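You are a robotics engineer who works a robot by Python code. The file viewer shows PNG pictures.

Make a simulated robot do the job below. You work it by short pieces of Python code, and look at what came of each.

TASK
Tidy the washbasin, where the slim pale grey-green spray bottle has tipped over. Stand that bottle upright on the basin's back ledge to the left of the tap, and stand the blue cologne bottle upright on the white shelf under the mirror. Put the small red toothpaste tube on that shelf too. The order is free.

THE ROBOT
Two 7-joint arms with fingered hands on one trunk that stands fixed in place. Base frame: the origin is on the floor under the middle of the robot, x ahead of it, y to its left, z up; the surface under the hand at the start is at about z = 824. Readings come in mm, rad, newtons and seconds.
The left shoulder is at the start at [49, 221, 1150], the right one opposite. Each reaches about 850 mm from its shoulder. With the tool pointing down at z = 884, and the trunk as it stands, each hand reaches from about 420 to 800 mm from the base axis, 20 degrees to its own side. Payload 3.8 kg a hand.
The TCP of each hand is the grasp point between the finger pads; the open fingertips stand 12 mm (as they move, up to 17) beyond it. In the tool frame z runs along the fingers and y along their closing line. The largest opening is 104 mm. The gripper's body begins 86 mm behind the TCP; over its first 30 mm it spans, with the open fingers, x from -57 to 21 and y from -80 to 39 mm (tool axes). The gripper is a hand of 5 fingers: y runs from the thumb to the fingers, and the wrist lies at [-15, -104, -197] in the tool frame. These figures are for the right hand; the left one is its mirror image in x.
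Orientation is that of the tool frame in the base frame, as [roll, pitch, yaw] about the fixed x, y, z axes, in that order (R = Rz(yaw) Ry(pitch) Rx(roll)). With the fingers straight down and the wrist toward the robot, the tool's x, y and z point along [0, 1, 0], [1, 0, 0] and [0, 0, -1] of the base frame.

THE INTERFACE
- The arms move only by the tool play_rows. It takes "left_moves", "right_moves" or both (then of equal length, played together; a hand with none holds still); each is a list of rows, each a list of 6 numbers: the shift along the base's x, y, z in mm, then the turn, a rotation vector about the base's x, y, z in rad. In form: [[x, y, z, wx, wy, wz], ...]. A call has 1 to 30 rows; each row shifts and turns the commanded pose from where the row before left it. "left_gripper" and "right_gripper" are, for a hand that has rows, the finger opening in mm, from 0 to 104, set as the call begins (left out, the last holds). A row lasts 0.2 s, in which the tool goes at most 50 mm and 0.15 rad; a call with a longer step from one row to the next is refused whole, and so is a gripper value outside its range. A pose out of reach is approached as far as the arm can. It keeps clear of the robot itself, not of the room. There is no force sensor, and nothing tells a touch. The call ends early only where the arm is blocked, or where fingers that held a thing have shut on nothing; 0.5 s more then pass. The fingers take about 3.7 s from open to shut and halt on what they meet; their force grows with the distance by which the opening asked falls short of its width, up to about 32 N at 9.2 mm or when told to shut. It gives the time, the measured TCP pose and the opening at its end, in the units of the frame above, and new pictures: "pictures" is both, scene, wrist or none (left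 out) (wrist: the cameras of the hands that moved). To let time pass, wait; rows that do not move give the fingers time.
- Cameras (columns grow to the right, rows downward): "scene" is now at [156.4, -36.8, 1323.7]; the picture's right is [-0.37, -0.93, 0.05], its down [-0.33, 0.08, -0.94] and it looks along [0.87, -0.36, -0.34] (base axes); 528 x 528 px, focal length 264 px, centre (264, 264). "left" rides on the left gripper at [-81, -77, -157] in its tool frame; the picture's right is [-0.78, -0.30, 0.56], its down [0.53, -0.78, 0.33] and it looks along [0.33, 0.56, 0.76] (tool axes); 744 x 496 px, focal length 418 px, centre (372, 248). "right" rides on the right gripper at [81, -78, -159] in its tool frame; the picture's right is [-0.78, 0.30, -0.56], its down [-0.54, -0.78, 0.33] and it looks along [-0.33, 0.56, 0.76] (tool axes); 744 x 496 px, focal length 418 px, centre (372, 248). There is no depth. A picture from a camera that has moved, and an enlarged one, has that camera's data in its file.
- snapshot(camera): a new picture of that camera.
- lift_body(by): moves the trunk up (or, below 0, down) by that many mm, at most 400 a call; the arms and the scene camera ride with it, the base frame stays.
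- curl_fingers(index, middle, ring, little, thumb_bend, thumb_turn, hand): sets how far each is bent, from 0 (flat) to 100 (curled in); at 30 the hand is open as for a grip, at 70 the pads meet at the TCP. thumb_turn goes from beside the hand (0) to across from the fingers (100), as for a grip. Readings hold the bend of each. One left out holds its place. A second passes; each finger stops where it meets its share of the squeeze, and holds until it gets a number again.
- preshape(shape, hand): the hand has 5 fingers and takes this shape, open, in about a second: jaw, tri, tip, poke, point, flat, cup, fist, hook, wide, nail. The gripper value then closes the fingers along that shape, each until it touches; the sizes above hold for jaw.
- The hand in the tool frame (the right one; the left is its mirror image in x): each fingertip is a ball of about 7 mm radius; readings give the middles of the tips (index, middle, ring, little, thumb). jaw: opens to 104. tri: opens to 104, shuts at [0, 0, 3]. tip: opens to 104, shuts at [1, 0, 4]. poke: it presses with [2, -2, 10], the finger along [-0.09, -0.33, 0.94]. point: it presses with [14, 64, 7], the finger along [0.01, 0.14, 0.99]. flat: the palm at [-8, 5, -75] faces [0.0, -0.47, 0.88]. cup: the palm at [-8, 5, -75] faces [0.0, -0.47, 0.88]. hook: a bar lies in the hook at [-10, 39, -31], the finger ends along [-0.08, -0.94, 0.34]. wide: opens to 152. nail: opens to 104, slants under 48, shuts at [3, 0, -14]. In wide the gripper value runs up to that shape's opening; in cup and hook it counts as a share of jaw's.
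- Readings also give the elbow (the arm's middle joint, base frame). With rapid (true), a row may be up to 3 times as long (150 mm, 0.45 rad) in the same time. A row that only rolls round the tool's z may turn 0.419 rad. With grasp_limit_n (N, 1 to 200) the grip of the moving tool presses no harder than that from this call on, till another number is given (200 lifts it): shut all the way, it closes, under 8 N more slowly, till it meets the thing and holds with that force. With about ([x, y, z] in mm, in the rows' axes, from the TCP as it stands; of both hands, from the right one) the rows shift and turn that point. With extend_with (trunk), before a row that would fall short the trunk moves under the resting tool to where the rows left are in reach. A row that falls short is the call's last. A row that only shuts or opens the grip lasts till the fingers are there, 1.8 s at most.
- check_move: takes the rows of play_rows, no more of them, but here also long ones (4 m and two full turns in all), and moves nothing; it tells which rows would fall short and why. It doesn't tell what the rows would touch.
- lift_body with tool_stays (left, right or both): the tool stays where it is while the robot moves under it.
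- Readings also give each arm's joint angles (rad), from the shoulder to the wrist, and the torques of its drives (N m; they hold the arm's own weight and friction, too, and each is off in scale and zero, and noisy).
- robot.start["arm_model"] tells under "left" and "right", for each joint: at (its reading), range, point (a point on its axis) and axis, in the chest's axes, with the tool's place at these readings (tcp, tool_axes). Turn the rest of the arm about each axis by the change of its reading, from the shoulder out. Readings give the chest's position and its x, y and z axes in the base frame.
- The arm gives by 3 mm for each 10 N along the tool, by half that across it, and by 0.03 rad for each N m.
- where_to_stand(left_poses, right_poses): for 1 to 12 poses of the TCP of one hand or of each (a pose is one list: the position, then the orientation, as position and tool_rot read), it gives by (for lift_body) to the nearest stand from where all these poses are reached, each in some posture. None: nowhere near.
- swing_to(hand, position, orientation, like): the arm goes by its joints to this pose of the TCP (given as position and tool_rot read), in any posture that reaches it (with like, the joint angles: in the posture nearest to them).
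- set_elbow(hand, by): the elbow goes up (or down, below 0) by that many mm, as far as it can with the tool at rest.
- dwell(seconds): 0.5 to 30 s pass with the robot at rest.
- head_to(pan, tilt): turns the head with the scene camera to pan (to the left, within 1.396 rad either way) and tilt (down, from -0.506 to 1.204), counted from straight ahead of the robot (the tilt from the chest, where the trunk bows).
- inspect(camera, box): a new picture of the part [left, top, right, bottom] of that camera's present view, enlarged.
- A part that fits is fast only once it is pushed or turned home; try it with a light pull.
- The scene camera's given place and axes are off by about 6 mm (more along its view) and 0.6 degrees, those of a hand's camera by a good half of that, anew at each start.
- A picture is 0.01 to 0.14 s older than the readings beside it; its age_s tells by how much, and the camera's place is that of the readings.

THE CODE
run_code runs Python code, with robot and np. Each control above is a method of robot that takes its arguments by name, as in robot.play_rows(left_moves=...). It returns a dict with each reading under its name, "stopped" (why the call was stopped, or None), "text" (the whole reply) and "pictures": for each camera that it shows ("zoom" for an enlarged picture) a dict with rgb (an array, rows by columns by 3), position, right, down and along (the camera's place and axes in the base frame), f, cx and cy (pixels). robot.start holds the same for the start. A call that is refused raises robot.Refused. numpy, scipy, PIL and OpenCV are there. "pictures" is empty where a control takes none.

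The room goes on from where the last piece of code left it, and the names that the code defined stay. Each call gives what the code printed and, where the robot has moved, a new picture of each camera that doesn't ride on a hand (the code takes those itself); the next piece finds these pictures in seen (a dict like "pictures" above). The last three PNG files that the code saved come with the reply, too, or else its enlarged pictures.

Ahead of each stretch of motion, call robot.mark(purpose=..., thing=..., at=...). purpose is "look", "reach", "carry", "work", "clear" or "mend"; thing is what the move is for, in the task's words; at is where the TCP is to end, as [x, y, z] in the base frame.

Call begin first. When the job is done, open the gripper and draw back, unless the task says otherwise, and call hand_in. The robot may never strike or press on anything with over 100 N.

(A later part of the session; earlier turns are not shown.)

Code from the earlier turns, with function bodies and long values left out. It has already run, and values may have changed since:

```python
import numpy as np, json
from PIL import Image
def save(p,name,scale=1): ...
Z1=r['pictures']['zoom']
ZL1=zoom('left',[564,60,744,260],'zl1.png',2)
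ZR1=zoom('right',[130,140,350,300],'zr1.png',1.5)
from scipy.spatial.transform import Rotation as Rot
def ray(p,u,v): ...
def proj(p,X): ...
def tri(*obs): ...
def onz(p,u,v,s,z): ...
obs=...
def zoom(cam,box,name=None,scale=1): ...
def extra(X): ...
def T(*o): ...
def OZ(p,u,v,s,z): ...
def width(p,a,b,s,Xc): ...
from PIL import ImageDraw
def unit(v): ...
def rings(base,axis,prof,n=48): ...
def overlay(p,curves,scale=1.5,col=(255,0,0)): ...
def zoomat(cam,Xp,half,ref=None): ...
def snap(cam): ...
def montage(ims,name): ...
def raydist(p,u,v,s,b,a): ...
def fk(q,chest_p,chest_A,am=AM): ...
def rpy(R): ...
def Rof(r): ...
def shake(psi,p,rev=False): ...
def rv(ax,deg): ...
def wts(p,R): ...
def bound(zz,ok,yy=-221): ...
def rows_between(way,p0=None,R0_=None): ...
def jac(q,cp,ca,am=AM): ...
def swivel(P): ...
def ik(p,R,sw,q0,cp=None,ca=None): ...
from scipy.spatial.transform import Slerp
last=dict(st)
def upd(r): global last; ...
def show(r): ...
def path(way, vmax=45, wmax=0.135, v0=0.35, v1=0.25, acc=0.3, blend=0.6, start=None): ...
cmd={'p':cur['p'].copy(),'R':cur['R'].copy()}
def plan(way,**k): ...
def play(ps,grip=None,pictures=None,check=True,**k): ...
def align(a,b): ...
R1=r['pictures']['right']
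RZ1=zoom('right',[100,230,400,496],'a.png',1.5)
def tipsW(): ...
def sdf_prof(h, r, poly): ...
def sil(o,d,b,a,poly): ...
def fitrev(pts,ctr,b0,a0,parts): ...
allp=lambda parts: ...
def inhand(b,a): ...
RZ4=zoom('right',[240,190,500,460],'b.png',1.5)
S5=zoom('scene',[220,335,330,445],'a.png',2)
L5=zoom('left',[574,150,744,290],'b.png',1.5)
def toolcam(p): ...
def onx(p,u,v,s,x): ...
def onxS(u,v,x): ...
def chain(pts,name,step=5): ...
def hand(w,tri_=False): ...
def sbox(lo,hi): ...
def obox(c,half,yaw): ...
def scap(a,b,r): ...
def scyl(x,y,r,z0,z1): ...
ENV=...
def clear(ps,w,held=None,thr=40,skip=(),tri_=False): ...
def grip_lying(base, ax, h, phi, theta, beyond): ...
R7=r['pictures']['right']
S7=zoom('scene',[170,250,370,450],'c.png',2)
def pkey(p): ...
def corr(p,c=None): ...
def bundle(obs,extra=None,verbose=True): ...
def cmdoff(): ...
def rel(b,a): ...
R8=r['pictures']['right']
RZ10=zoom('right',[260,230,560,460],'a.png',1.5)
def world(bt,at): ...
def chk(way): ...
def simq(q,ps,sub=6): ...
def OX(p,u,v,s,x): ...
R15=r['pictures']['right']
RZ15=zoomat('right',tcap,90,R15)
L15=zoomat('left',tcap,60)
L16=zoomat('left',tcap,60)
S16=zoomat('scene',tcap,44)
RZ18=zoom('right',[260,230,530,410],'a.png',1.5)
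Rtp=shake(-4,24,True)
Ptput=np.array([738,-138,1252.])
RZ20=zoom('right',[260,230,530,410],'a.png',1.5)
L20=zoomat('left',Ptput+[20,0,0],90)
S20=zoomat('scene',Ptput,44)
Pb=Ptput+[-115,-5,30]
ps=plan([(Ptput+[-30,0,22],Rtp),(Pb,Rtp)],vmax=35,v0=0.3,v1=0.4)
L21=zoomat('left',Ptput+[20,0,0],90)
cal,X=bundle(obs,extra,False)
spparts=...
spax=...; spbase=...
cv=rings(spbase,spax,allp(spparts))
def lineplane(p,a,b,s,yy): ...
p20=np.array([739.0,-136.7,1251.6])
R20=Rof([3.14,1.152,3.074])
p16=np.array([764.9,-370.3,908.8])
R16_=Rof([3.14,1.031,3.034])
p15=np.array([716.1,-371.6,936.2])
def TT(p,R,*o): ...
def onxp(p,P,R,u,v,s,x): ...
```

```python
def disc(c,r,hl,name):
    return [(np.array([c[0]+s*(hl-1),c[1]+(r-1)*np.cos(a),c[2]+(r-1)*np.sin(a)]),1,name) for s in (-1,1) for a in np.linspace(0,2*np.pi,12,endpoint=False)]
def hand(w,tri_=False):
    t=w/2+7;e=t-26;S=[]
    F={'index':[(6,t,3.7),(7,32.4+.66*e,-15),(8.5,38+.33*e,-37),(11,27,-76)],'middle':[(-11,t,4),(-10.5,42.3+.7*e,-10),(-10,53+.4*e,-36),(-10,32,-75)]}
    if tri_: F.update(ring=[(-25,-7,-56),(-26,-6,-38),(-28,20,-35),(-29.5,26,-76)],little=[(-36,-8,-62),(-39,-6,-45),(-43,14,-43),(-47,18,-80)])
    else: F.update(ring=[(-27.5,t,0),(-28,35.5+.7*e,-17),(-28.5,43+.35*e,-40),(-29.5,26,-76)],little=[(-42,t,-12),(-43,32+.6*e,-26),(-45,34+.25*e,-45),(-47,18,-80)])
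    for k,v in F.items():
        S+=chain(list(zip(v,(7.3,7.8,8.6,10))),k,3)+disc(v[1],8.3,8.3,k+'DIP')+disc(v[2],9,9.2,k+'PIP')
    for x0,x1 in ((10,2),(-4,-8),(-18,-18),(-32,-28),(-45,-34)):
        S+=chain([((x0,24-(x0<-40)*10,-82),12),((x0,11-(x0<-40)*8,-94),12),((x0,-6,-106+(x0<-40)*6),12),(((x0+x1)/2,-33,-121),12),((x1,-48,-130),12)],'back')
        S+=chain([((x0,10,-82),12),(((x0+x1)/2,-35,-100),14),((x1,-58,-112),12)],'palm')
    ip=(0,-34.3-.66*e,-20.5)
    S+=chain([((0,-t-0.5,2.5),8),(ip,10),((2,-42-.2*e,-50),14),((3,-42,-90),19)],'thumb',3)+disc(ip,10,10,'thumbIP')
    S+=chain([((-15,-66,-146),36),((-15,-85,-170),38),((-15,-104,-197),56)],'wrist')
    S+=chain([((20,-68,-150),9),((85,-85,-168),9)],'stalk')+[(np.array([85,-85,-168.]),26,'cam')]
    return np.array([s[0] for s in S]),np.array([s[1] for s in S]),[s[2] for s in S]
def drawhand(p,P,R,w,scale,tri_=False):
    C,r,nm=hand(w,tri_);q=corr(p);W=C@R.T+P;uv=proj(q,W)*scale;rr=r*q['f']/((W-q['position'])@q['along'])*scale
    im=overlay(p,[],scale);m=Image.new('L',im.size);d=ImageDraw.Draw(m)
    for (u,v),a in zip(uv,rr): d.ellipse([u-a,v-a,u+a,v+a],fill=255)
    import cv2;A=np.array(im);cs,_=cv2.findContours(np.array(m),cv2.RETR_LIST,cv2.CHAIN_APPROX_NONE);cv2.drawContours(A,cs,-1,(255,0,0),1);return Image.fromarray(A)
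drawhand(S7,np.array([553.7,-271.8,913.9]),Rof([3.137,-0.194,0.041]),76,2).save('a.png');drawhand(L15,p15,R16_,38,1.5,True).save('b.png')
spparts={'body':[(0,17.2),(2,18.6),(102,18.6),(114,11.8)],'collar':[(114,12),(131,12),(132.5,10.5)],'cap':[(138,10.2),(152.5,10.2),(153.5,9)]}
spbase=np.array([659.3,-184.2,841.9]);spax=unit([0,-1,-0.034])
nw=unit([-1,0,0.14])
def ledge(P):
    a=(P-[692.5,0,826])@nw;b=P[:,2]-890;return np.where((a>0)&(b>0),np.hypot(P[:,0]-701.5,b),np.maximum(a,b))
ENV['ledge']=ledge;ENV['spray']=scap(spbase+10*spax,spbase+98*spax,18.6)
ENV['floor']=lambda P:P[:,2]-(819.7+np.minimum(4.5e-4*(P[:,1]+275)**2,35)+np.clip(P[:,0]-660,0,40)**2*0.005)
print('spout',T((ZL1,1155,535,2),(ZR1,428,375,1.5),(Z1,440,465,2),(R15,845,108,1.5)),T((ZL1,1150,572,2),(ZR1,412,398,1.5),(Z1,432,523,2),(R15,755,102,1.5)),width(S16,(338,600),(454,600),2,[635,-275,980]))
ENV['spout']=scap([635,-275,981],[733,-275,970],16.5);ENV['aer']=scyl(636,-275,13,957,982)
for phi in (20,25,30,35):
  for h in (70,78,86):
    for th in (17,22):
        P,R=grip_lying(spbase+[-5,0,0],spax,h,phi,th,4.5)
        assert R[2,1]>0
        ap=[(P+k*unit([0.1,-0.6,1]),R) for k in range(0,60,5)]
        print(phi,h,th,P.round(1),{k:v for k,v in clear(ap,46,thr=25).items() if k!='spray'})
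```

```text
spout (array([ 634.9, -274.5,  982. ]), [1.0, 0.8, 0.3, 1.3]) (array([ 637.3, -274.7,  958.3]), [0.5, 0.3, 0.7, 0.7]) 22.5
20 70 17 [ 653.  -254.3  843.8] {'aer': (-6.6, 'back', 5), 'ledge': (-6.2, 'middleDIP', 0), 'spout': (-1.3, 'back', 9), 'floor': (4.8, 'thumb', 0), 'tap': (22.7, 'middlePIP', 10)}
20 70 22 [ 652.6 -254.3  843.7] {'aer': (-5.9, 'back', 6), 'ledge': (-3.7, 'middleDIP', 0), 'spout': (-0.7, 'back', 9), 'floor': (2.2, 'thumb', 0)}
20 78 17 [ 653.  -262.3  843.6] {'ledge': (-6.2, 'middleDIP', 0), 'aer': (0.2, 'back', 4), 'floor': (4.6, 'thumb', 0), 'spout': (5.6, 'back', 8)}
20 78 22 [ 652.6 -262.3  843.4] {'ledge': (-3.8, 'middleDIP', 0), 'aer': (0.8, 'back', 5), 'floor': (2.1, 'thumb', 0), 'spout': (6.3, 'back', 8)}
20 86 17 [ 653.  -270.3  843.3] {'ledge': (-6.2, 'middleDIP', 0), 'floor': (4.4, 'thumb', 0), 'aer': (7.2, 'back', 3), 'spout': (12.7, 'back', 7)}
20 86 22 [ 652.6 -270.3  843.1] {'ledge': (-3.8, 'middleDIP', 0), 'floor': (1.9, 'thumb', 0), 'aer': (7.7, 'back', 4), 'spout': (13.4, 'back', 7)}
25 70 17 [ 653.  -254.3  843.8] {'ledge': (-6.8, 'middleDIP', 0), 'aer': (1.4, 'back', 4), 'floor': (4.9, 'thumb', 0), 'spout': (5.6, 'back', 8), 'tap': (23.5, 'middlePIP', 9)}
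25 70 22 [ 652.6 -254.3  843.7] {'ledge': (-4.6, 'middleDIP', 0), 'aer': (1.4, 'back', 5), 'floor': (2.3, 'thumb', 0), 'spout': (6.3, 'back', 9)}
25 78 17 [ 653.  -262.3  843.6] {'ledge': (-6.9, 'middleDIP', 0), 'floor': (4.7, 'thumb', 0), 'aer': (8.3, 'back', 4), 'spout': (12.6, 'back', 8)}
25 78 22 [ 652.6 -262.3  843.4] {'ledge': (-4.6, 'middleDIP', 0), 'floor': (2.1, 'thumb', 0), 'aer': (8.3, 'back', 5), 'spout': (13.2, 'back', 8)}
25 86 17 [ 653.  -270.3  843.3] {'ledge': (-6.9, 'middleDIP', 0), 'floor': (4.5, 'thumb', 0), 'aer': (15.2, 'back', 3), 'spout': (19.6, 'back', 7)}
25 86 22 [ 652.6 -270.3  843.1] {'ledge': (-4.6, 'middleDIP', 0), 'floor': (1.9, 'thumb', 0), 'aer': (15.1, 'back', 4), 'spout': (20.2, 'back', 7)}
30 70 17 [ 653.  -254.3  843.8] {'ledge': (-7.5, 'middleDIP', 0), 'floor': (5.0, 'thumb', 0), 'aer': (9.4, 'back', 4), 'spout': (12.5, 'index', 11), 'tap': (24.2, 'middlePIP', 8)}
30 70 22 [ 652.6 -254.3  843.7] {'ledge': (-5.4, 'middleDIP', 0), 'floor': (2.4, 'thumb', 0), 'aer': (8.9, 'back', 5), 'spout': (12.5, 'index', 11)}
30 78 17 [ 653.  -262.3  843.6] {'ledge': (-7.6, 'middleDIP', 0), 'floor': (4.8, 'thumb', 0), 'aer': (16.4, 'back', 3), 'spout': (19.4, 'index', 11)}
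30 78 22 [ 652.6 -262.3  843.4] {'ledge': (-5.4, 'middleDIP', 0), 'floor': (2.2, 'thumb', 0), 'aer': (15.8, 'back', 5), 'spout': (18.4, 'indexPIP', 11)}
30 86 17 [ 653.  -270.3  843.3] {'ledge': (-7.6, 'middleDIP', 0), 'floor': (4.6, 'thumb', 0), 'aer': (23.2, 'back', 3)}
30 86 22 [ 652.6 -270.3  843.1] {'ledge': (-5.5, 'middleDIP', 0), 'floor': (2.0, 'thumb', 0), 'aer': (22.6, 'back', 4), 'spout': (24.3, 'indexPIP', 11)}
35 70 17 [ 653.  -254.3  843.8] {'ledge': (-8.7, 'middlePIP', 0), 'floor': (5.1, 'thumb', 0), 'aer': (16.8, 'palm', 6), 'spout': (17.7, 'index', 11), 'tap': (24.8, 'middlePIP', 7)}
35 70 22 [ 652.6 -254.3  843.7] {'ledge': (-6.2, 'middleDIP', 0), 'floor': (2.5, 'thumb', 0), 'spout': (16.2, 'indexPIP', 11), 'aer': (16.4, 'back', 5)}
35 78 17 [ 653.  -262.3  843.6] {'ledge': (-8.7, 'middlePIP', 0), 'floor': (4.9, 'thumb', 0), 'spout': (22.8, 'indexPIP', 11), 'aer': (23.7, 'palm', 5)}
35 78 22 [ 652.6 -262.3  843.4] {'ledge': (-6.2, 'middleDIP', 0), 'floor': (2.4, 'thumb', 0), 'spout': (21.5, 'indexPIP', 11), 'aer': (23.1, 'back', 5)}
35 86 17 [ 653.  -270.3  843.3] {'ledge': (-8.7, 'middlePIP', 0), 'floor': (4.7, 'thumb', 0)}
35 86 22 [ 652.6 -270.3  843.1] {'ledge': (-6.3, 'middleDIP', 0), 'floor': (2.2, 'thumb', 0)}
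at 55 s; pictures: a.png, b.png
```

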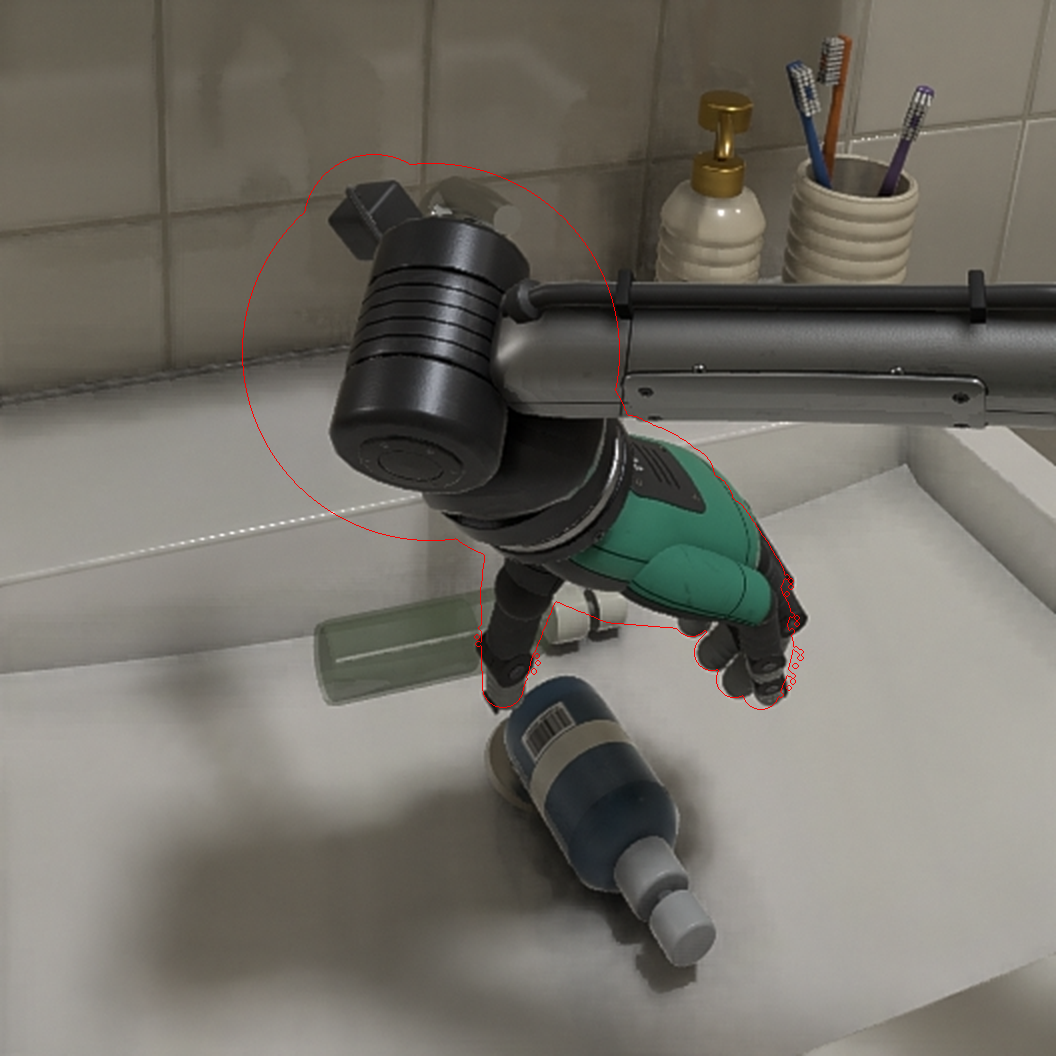

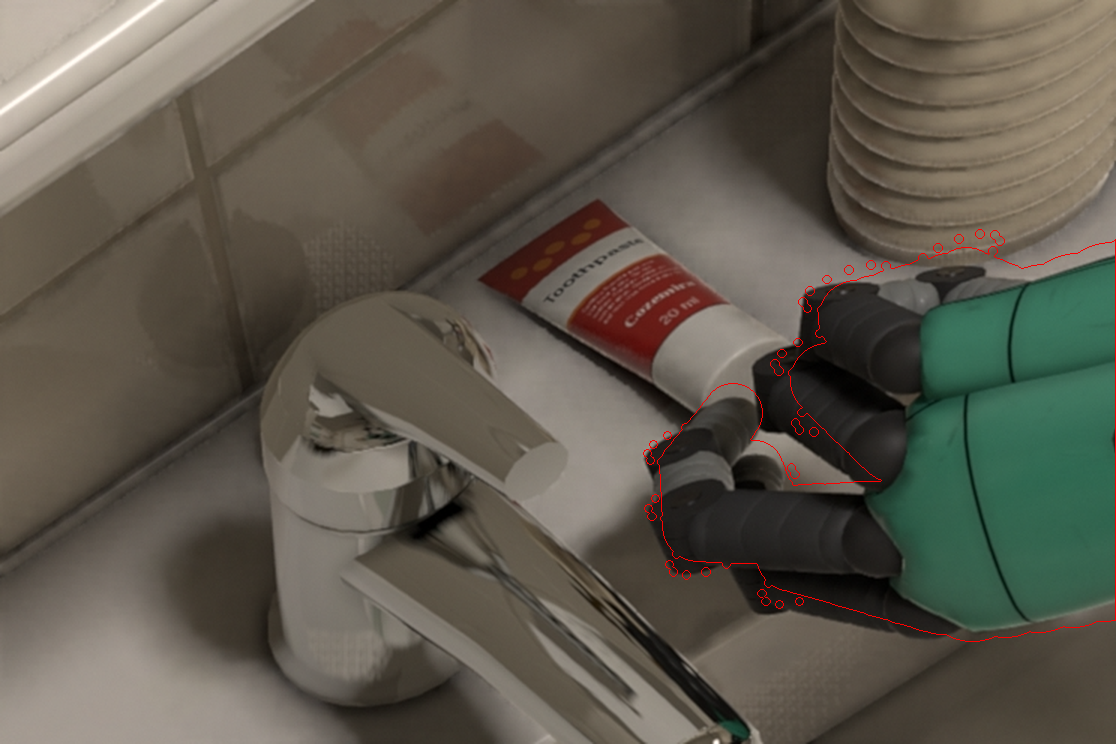

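```python
ENV['floor']=lambda P:P[:,2]-(819.5+np.minimum(4.5e-4*(P[:,1]+275)**2,35)+np.clip(P[:,0]-660,0,40)**2*0.005)
for phi,h in ((12,66),(16,70),(20,74)):
  for th in (28,32,36):
    for dl in (7,9):
        P,R=grip_lying(spbase,spax,h,phi,th,dl);P=P-1.0*R[:,1]
        ap=[(P-k*R[:,2],R) for k in range(0,80,4)]
        print(phi,h,th,dl,P.round(1),{k:v for k,v in clear(ap,41,thr=25).items()})
```

```text
12 66 28 7 [ 655.1 -250.4  845.4] {'aer': (-15.9, 'index', 19), 'spout': (-12.9, 'index', 19), 'ledge': (-0.1, 'middleDIP', 0), 'spray': (0.6, 'middle', 0), 'floor': (2.3, 'thumb', 0)}
12 66 28 9 [ 654.2 -250.4  847.1] {'aer': (-16.1, 'index', 19), 'spout': (-13.2, 'index', 19), 'spray': (0.7, 'middle', 0), 'ledge': (1.1, 'middleDIP', 0), 'floor': (4.1, 'thumb', 0)}
12 66 32 7 [ 654.7 -250.3  845.1] {'aer': (-11.7, 'index', 19), 'spout': (-8.1, 'middlePIP', 19), 'floor': (0.4, 'thumb', 0), 'spray': (0.6, 'middle', 0), 'ledge': (2.5, 'middleDIP', 0)}
12 66 32 9 [ 653.7 -250.4  846.8] {'aer': (-10.9, 'index', 19), 'spout': (-9.2, 'middlePIP', 19), 'spray': (0.7, 'middle', 0), 'floor': (2.1, 'thumb', 0), 'ledge': (3.8, 'middleDIP', 0)}
12 66 36 7 [ 654.4 -250.3  844.7] {'aer': (-10.1, 'middle', 18), 'spout': (-6.2, 'middlePIP', 19), 'floor': (-1.5, 'thumb', 0), 'spray': (0.6, 'middle', 0), 'ledge': (5.3, 'middleDIP', 0), 'front': (17.6, 'wrist', 0)}
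12 66 36 9 [ 653.2 -250.4  846.3] {'aer': (-10.3, 'middle', 17), 'spout': (-7.4, 'middlePIP', 19), 'floor': (0.1, 'thumb', 0), 'spray': (0.7, 'middle', 0), 'ledge': (6.6, 'middleDIP', 0), 'front': (17.7, 'wrist', 0)}
16 70 28 7 [ 655.1 -254.4  845.2] {'aer': (-14.3, 'index', 19), 'spout': (-9.2, 'index', 19), 'ledge': (-0.9, 'middleDIP', 0), 'spray': (0.6, 'middle', 0), 'floor': (2.3, 'thumb', 0)}
16 70 28 9 [ 654.2 -254.4  847. ] {'aer': (-14.8, 'index', 18), 'spout': (-9.9, 'index', 19), 'ledge': (0.3, 'middleDIP', 0), 'spray': (0.6, 'ring', 0), 'floor': (4.0, 'thumb', 0)}
16 70 32 7 [ 654.7 -254.3  844.9] {'aer': (-10.2, 'index', 19), 'spout': (-3.6, 'indexPIP', 19), 'floor': (0.4, 'thumb', 0), 'spray': (0.6, 'middle', 0), 'ledge': (1.6, 'middleDIP', 0)}
16 70 32 9 [ 653.7 -254.4  846.6] {'aer': (-11.1, 'index', 19), 'spout': (-4.9, 'indexPIP', 19), 'spray': (0.6, 'ring', 0), 'floor': (2.1, 'thumb', 0), 'ledge': (2.9, 'middleDIP', 0)}
16 70 36 7 [ 654.4 -254.3  844.6] {'aer': (-4.7, 'index', 19), 'floor': (-1.5, 'thumb', 0), 'spray': (0.6, 'middle', 0), 'spout': (2.6, 'indexPIP', 19), 'ledge': (4.3, 'middleDIP', 0), 'front': (17.2, 'wrist', 1)}
16 70 36 9 [ 653.2 -254.4  846.2] {'aer': (-5.2, 'index', 18), 'floor': (0.1, 'thumb', 0), 'spray': (0.6, 'ring', 0), 'spout': (2.2, 'indexPIP', 19), 'ledge': (5.7, 'middleDIP', 0), 'front': (17.2, 'wrist', 0)}
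20 74 28 7 [ 655.1 -258.4  845.1] {'aer': (-5.3, 'index', 15), 'ledge': (-1.7, 'middleDIP', 0), 'spout': (-0.2, 'indexPIP', 19), 'spray': (0.6, 'middle', 0), 'floor': (2.3, 'thumb', 0)}
20 74 28 9 [ 654.2 -258.4  846.9] {'aer': (-6.0, 'index', 13), 'spout': (-1.3, 'indexPIP', 19), 'ledge': (-0.5, 'middleDIP', 0), 'spray': (0.6, 'middle', 0), 'floor': (4.0, 'thumb', 0)}
20 74 32 7 [ 654.7 -258.3  844.8] {'aer': (-4.3, 'indexPIP', 18), 'floor': (0.4, 'thumb', 0), 'spray': (0.6, 'middle', 0), 'ledge': (0.8, 'middleDIP', 0), 'spout': (1.8, 'indexPIP', 19)}
20 74 32 9 [ 653.7 -258.4  846.5] {'aer': (-5.1, 'indexPIP', 18), 'spray': (0.6, 'middle', 0), 'spout': (0.8, 'indexPIP', 19), 'ledge': (2.0, 'middleDIP', 0), 'floor': (2.0, 'thumb', 0)}
20 74 36 7 [ 654.4 -258.3  844.5] {'aer': (-2.4, 'indexPIP', 18), 'floor': (-1.5, 'thumb', 0), 'spray': (0.6, 'middle', 0), 'ledge': (3.4, 'middleDIP', 0), 'spout': (6.3, 'indexPIP', 19), 'front': (16.8, 'wrist', 2)}
20 74 36 9 [ 653.2 -258.4  846.1] {'aer': (-1.5, 'indexPIP', 18), 'floor': (0.1, 'thumb', 0), 'spray': (0.6, 'middle', 0), 'ledge': (4.8, 'middleDIP', 0), 'spout': (5.5, 'indexPIP', 19), 'front': (16.8, 'wrist', 2)}
at 55 s; pictures: none, as the robot has not moved
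```

```python
Ps,Rs=grip_lying(spbase,spax,66,14,32,8.5);Ps=Ps-0.7*Rs[:,1];print(Ps,Rs.T)
vv=unit(Rs[:,2]-spax*(Rs[:,2]@spax))
P1=Ps-22*vv+[0,-12,0];P2=Ps+[-50,-55,55]
ENV['tube']=scap([727,-137,1246],[800,-140,1238],13)
psA=plan([([545,-270,1090],Slerp([0,1],Rot.from_matrix([cmd['R'],Rs]))(0.7).as_matrix()),(P2+[-35,-5,45],Rs),(P2,Rs),(P1,Rs)],blend=0.5,vmax=36,v1=0.2,acc=0.25)
psB=path([(Ps,Rs)],start=(P1,Rs),vmax=4)
print(len(psA),clear(psA[:-6],104),clear(psA,44),clear(psB,42))
print(chk(psA+[(Ps,Rs)]));Q=simq(last['right_joint angles'],psA+[(Ps,Rs)]);print(Q.round(2)[::2])
sbt,sat=Rs.T@(spbase-Ps),Rs.T@spax;held=np.vstack(rings(sbt,sat,allp(spparts)+[(30,18.6),(60,18.6)],16))
for psi in (-10,-25,-40):
    Rsp=shake(psi,14,True);Psp=np.array([765,-135,890.3])-Rsp@sbt
    psC=path([(Ps-18*vv,Rs),(Ps+[-75,0,35],Rs),([640,-150,1000],Rsp),(Psp+[-30,0,28],Rsp),(Psp+[0,0,15],Rsp),(Psp,Rsp)],start=(Ps,Rs),vmax=35)
    print(psi,Psp,len(psC),clear(psC,32,held,skip=('spray',)));print(chk(psA[1::2]+[(Ps,Rs)]+psC[1::2]+[psC[-1]]));print(simq(Q[-1,:7],psC).round(2)[::3])
```

```text
[ 654.202 -250.394  846.491] [[-0.128  0.963  0.238]
 [ 0.848 -0.018  0.53 ]
 [ 0.514  0.27  -0.814]]
20 {'spout': (10.1, 'index', 13), 'aer': (17.2, 'index', 13)} {'aer': (-1.7, 'back', 18), 'spout': (7.9, 'back', 18), 'spray': (11.6, 'middle', 19), 'ledge': (16.2, 'middleDIP', 19), 'floor': (19.9, 'thumb', 19), 'front': (38.3, 'wrist', 19)} {'aer': (-0.6, 'back', 0), 'spray': (1.5, 'ring', 8), 'floor': (1.6, 'thumb', 8), 'ledge': (2.5, 'middleDIP', 8), 'spout': (9.6, 'back', 0), 'front': (32.1, 'wrist', 8), 'tap': (39.5, 'middlePIP', 8)}
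every row is in reach
[[ 1.92  0.94 -1.19  1.74  1.47 -0.88 -0.95 75.94]
 [ 1.86  1.05 -1.19  1.85  1.4  -0.81 -0.72 77.01]
 [ 1.77  1.2  -1.2   1.99  1.3  -0.72 -0.4  78.93]
 [ 1.68  1.35 -1.22  2.1   1.18 -0.63 -0.07 81.54]
 [ 1.59  1.49 -1.25  2.18  1.05 -0.54  0.26 84.94]
 [ 1.5   1.58 -1.31  2.2   0.85 -0.44  0.64 89.03]
 [ 1.41  1.56 -1.42  2.13  0.5  -0.35  1.13 93.25]
 [ 1.29  1.48 -1.46  1.99  0.13 -0.31  1.61 96.59]
 [ 1.19  1.29 -1.42  1.81 -0.08 -0.31  1.78 94.99]
 [ 1.16  1.16 -1.41  1.71 -0.13 -0.34  1.8  92.51]
 [ 1.12  1.06 -1.39  1.61 -0.19 -0.34  1.83 90.27]]
-10 [ 756.508 -134.213  956.3  ] 22 {'spout': (-15.0, 'held', 8), 'aer': (-8.1, 'held', 8), 'ledge': (0.3, 'held', 21), 'floor': (7.7, 'held', 0), 'front': (30.7, 'wrist', 1)}
every row is in reach
[[ 1.12  1.09 -1.39  1.67 -0.18 -0.36  1.82 90.85]
 [ 1.12  1.29 -1.4   1.97 -0.19 -0.47  1.79 93.42]
 [ 1.23  1.24 -1.47  2.01 -0.21 -0.51  1.44 91.93]
 [ 1.35  1.19 -1.55  2.01 -0.22 -0.52  1.08 91.63]
 [ 1.5   1.12 -1.66  1.99 -0.21 -0.5   0.73 93.01]
 [ 1.67  1.05 -1.8   1.96 -0.16 -0.45  0.39 96.45]
 [ 1.65  0.81 -1.78  1.6  -0.2  -0.31  0.36 97.77]
 [ 1.52  0.69 -1.66  1.35 -0.31 -0.2   0.4  93.61]]
-25 [ 757.001 -132.042  956.3  ] 22 {'spout': (-11.3, 'held', 8), 'aer': (-5.8, 'held', 8), 'ledge': (0.3, 'held', 21), 'floor': (7.5, 'held', 0), 'front': (30.7, 'wrist', 1)}
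every row is in reach
[[ 1.12  1.09 -1.39  1.66 -0.18 -0.36  1.82 90.83]
 [ 1.13  1.29 -1.41  1.97 -0.16 -0.48  1.77 93.38]
 [ 1.27  1.22 -1.49  2.02 -0.09 -0.62  1.36 91.33]
 [ 1.4   1.13 -1.57  2.04 -0.06 -0.73  0.98 90.53]
 [ 1.51  1.03 -1.65  2.02 -0.05 -0.8   0.63 91.48]
 [ 1.63  0.93 -1.74  1.98 -0.05 -0.84  0.31 94.08]
 [ 1.62  0.7  -1.75  1.62 -0.05 -0.69  0.27 95.86]
 [ 1.56  0.59 -1.73  1.39 -0.12 -0.58  0.33 95.51]]
-40 [ 758.039 -130.073  956.3  ] 21 {'spout': (-9.3, 'held', 8), 'aer': (-1.0, 'held', 8), 'ledge': (0.3, 'held', 20), 'floor': (7.8, 'held', 0), 'front': (30.7, 'wrist', 1)}
every row is in reach
[[ 1.12  1.09 -1.39  1.67 -0.18 -0.36  1.82 90.85]
 [ 1.14  1.29 -1.42  1.98 -0.13 -0.5   1.74 93.27]
 [ 1.32  1.18 -1.51  2.04  0.02 -0.74  1.26 90.36]
 [ 1.45  1.03 -1.58  2.03  0.05 -0.96  0.88 89.35]
 [ 1.56  0.87 -1.67  1.98  0.04 -1.12  0.55 90.91]
 [ 1.64  0.71 -1.74  1.86  0.02 -1.17  0.29 94.25]
 [ 1.6   0.48 -1.74  1.4   0.01 -0.95  0.3  95.53]]
at 55 s; pictures: scene
```

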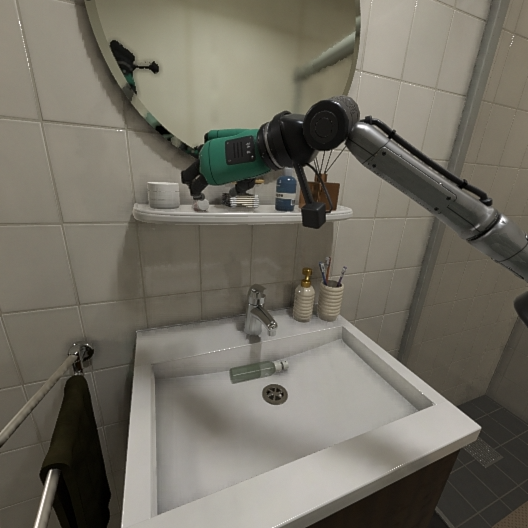

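```python
for phi,h in ((14,66),(17,72),(19,74)):
    P,R=grip_lying(spbase,spax,h,phi,32,8.5);P=P-0.7*R[:,1];print(phi,h,clear([(P,R)],42))
    for k in (0,6,12,20,30,45,70):
        print(k,[min(v[0] for kk,v in clear([(P-k*vv+[0,-l,0],R)],44,thr=200).items() if kk in('aer','spout')) for l in (0,8,16,24,32,45,60)])
```

```text
14 66 {'spray': (1.5, 'ring', 0), 'floor': (1.6, 'thumb', 0), 'ledge': (2.5, 'middleDIP', 0), 'aer': (15.4, 'back', 0), 'spout': (25.2, 'back', 0), 'front': (32.1, 'wrist', 0), 'tap': (39.5, 'middlePIP', 0)}
0 [15.4, 15.0, 15.1, 16.0, 17.7, 23.3, 33.7]
6 [11.0, 10.6, 10.7, 11.5, 13.2, 19.9, 31.2]
12 [6.7, 6.0, 6.2, 6.9, 9.3, 17.1, 29.3]
20 [1.2, 0.0, 0.1, 1.7, 5.5, 14.8, 27.5]
30 [-3.0, -3.4, -3.2, -1.6, 2.5, 12.0, 25.1]
45 [-10.2, -7.5, -7.8, -5.9, -1.9, 8.1, 21.8]
70 [-19.2, -13.9, -12.3, -12.3, -8.8, 1.2, 16.2]
17 72 {'spray': (1.4, 'ring', 0), 'floor': (1.5, 'thumb', 0), 'ledge': (1.9, 'middleDIP', 0), 'aer': (15.9, 'back', 0), 'spout': (25.0, 'back', 0), 'front': (31.2, 'wrist', 0), 'tap': (39.6, 'middleDIP', 0)}
0 [15.9, 16.2, 17.2, 19.2, 22.6, 30.7, 42.5]
6 [11.5, 11.7, 12.7, 14.8, 18.8, 27.8, 40.3]
12 [6.8, 7.3, 8.1, 11.0, 15.7, 25.6, 38.8]
20 [0.8, 1.1, 3.2, 7.3, 13.0, 23.3, 36.5]
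30 [-3.5, -2.4, -0.3, 4.0, 9.6, 20.4, 33.9]
45 [-6.7, -7.2, -5.1, -0.9, 4.9, 16.2, 29.8]
70 [-13.7, -11.9, -11.9, -8.8, -3.0, 9.0, 23.9]
19 74 {'ledge': (1.4, 'middleDIP', 0), 'spray': (1.4, 'middle', 0), 'floor': (1.5, 'thumb', 0), 'aer': (16.7, 'back', 0), 'spout': (25.8, 'back', 0), 'front': (30.7, 'wrist', 0), 'tap': (39.5, 'middleDIP', 0)}
0 [16.7, 17.5, 18.9, 21.6, 25.7, 34.6, 46.9]
6 [12.3, 12.8, 14.3, 17.5, 22.3, 32.0, 44.8]
12 [7.6, 8.2, 10.1, 14.1, 19.5, 30.0, 43.1]
20 [1.4, 2.6, 5.8, 10.9, 16.7, 27.4, 40.8]
30 [-3.0, -1.2, 2.3, 7.3, 13.3, 24.3, 37.8]
45 [-6.9, -6.3, -3.1, 2.0, 8.3, 19.5, 33.2]
70 [-10.3, -11.7, -10.5, -6.3, -0.8, 12.2, 27.0]
at 55 s; pictures: none, as the robot has not moved
```

```python
Ps,Rs=grip_lying(spbase,spax,72,17,32,8.5);Ps=Ps-0.7*Rs[:,1];print(Ps)
ap=lambda k,l:Ps-k*vv+l*spax
psA=plan([([550,-275,1090],Slerp([0,1],Rot.from_matrix([cmd['R'],Rs]))(0.7).as_matrix()),(ap(130,85),Rs),(ap(65,70),Rs),(ap(28,38),Rs)],blend=0.5,vmax=38,v1=0.45,acc=0.2)+[(ap(20,28),Rs),(ap(16,23),Rs)]
print(len(psA),clear(psA[:10],104),clear(psA,44),chk(psA+[(Ps,Rs)]))
robot.mark(purpose='reach',thing='slim pale grey-green spray bottle',at=Ps.round(1).tolist())
r=robot.preshape(shape='jaw',hand='right');upd(r)
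r=play(psA,grip=43,pictures='wrist')
R22=r['pictures']['right']
cv=rings(spbase,spax,allp(spparts)+[(72,18.6)])+list(tipsW())+[np.array([[692.5,-200,828.5],[692.5,-275,826],[692.5,-350,828]]),np.array([[704.5,-200,889],[704.5,-400,889]])]
overlay(R22,cv,1.5).save('a.png')
L22=zoomat('left',Ps,60);overlay(L22,cv,1.5).save('b.png')
S22=zoomat('scene',Ps+[0,0,50],60);save(S22,'c.png',2)
```

```text
[ 654.202 -256.391  846.287]
21 {} {'spray': (8.0, 'middle', 20), 'aer': (9.0, 'back', 20), 'ledge': (11.5, 'middleDIP', 20), 'floor': (13.9, 'thumb', 20), 'spout': (19.4, 'back', 20), 'front': (34.0, 'wrist', 20)} every row is in reach
21 rows; err [ 1.177 -0.961  1.234] [ 0.004 -0.001  0.   ]
stopped None t 61.2
  right_position [646.9, -280.8, 860.3]
  right_tool_rot [2.555, -0.288, 1.734]
  right_gripper_width 43.7
  right_bend [53.0, 54.0, 54.0, 54.0, 53.0, 100.0]
  right_fingertips [[6.4, 28.6, 4.3], [-11.3, 27.8, 3.8], [-27.9, 28.9, 0.1], [-42.5, 31.0, -12.1], [-0.1, -30.3, 4.0]]
  right_joint angles [0.939, 1.121, -1.148, 1.611, -0.019, -0.202, 1.621]
  right_joint torques [12.61, 5.55, 9.38, 2.63, -0.37, 0.21, 0.01]
  right_elbow [167.6, -471.6, 1053.9]
  chest position [10.5, 0.2, 1155.8]
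at 62 s; pictures: scene, a.png, b.png, c.png
```

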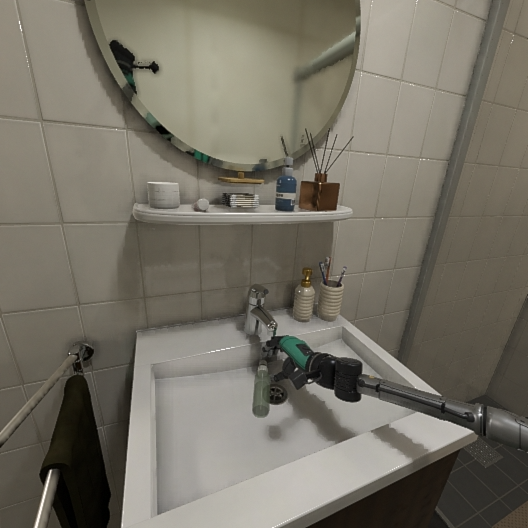

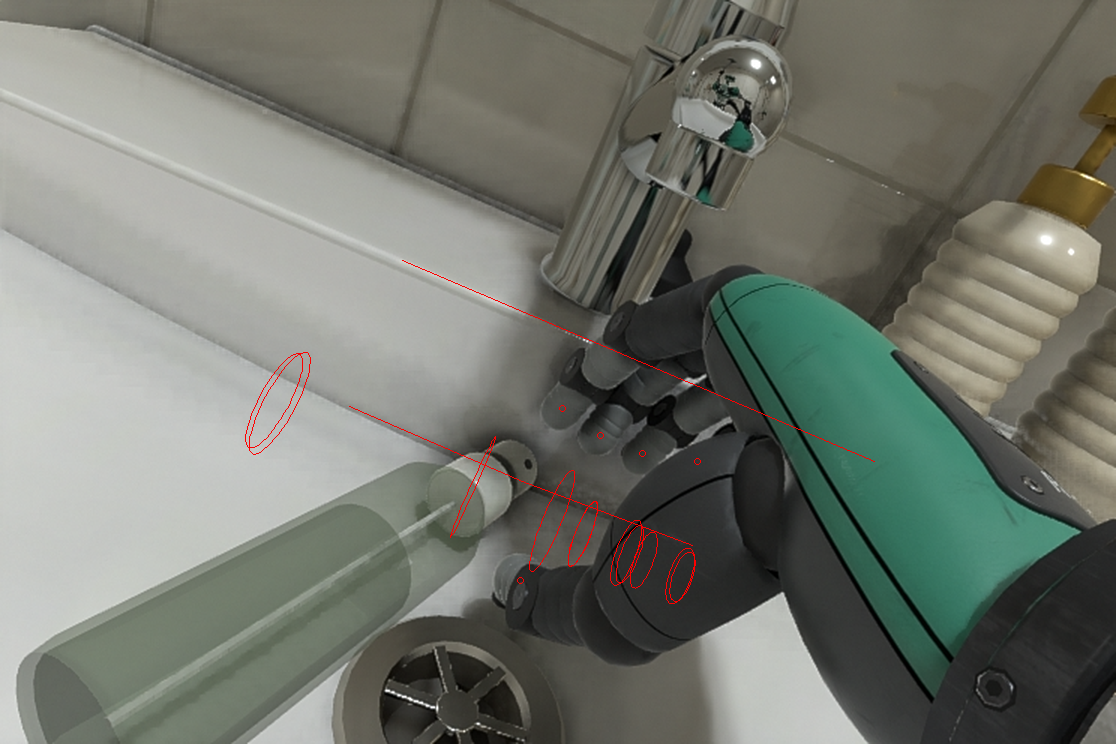

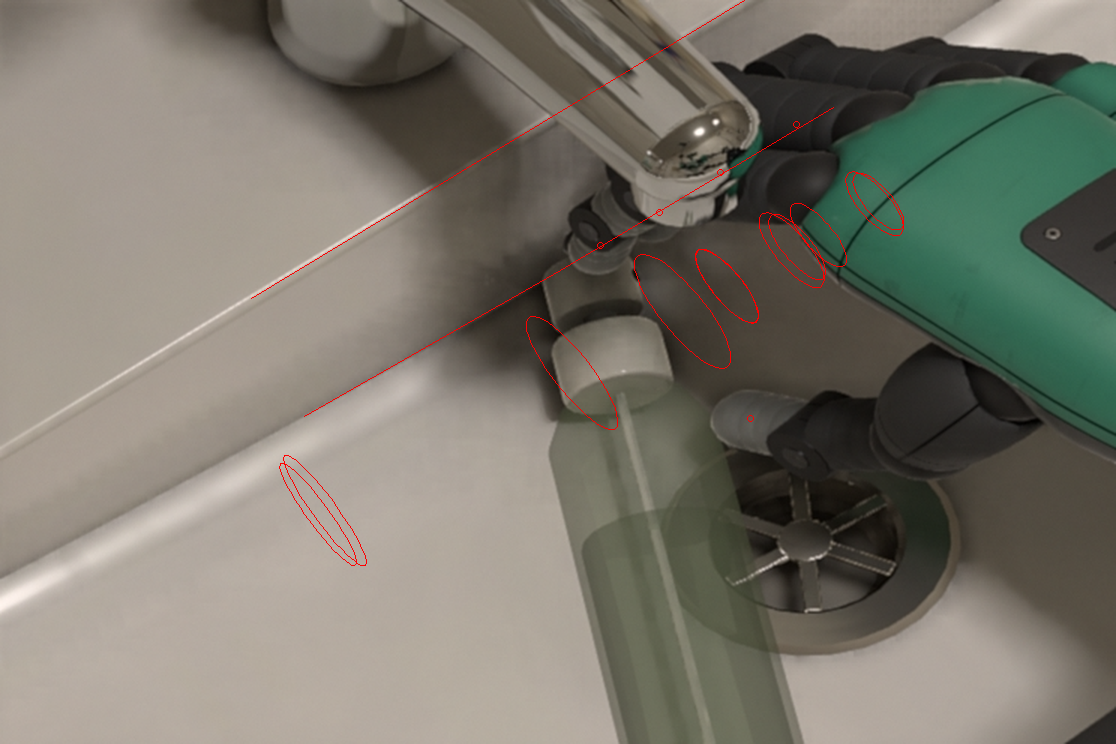

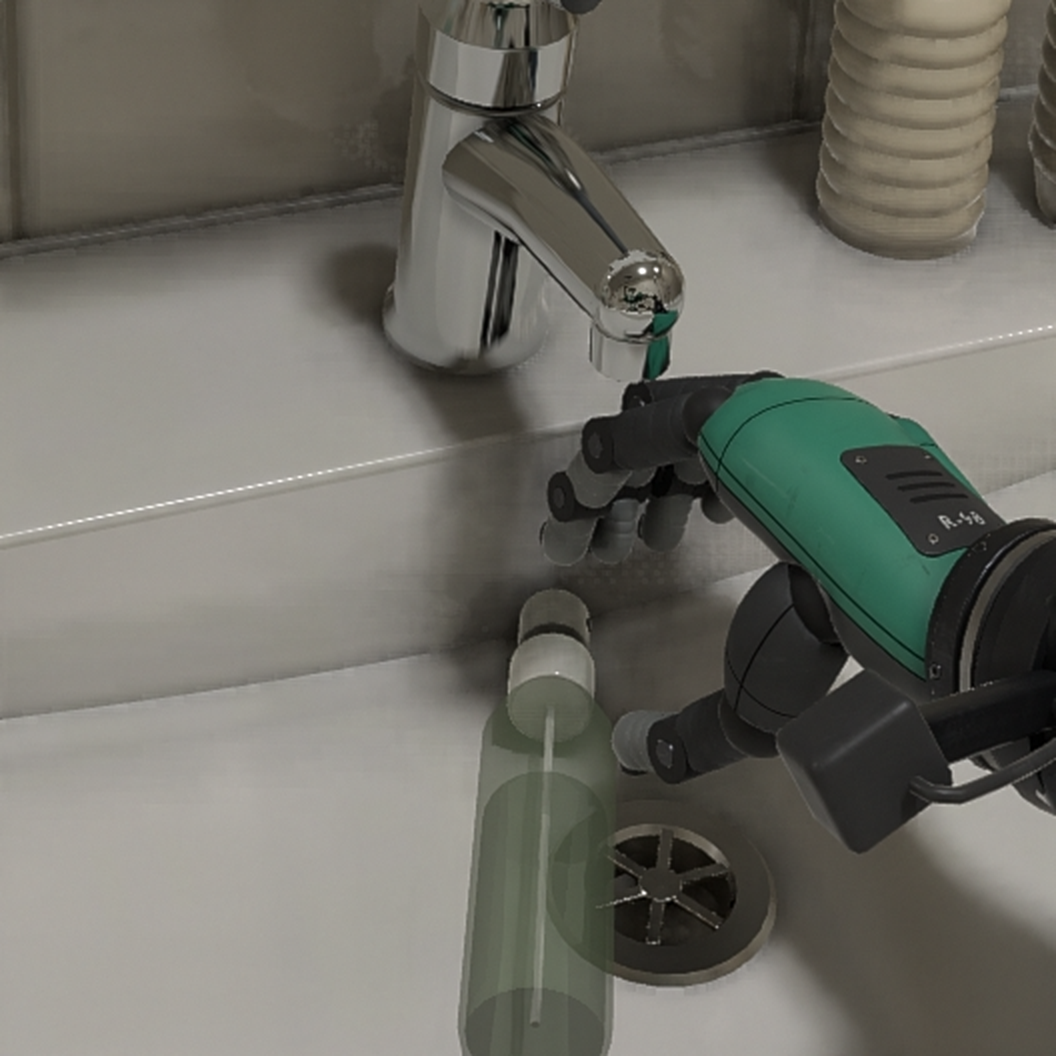

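```python
S23=zoom('scene',[215,335,315,435],'a.png',2)
L23=zoom('left',[600,160,744,300],'b.png',1.5)
S23b=zoom('scene',[210,260,360,410],'c.png',2)
print(np.array([p for p,_ in psA]).round(0))
print(simq([1.932, 0.915, -1.189, 1.716, 1.48, -0.894, -1.005],psA).round(2))
```

```text
[[ 620. -148. 1275.]
 [ 616. -156. 1263.]
 [ 610. -167. 1248.]
 [ 602. -180. 1228.]
 [ 595. -194. 1207.]
 [ 587. -209. 1186.]
 [ 579. -223. 1166.]
 [ 571. -237. 1145.]
 [ 563. -252. 1124.]
 [ 555. -266. 1103.]
 [ 554. -281. 1077.]
 [ 561. -298. 1046.]
 [ 570. -314. 1014.]
 [ 578. -331.  981.]
 [ 590. -340.  949.]
 [ 607. -334.  919.]
 [ 622. -321.  895.]
 [ 633. -306.  879.]
 [ 639. -295.  869.]
 [ 644. -285.  862.]
 [ 646. -280.  859.]]
[[ 1.92  0.94 -1.19  1.73  1.47 -0.88 -0.96 75.89]
 [ 1.89  0.98 -1.19  1.78  1.45 -0.85 -0.87 76.2 ]
 [ 1.86  1.04 -1.19  1.83  1.42 -0.82 -0.76 76.69]
 [ 1.82  1.11 -1.19  1.9   1.39 -0.77 -0.61 77.44]
 [ 1.78  1.19 -1.2   1.96  1.35 -0.72 -0.46 78.42]
 [ 1.73  1.26 -1.2   2.01  1.3  -0.67 -0.31 79.59]
 [ 1.69  1.34 -1.21  2.06  1.26 -0.62 -0.16 80.98]
 [ 1.64  1.41 -1.23  2.1   1.21 -0.56 -0.01 82.59]
 [ 1.6   1.48 -1.25  2.13  1.16 -0.51  0.15 84.4 ]
 [ 1.56  1.54 -1.27  2.16  1.1  -0.46  0.3  86.37]
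 [ 1.52  1.58 -1.31  2.15  1.03 -0.39  0.46 88.52]
 [ 1.47  1.58 -1.36  2.1   0.93 -0.32  0.63 90.78]
 [ 1.43  1.57 -1.41  2.04  0.82 -0.25  0.82 93.05]
 [ 1.38  1.54 -1.44  1.96  0.67 -0.19  1.05 95.32]
 [ 1.29  1.49 -1.42  1.87  0.45 -0.14  1.33 96.9 ]
 [ 1.13  1.39 -1.31  1.78  0.21 -0.14  1.54 95.78]
 [ 1.03  1.3  -1.22  1.71  0.1  -0.15  1.6  93.22]
 [ 0.98  1.23 -1.18  1.67  0.05 -0.17  1.61 90.8 ]
 [ 0.96  1.18 -1.17  1.64  0.02 -0.18  1.61 89.02]
 [ 0.95  1.14 -1.16  1.62  0.   -0.2   1.61 87.65]
 [ 0.94  1.12 -1.15  1.61 -0.01 -0.21  1.61 86.96]]
at 62 s; pictures: a.png, b.png, c.png
```

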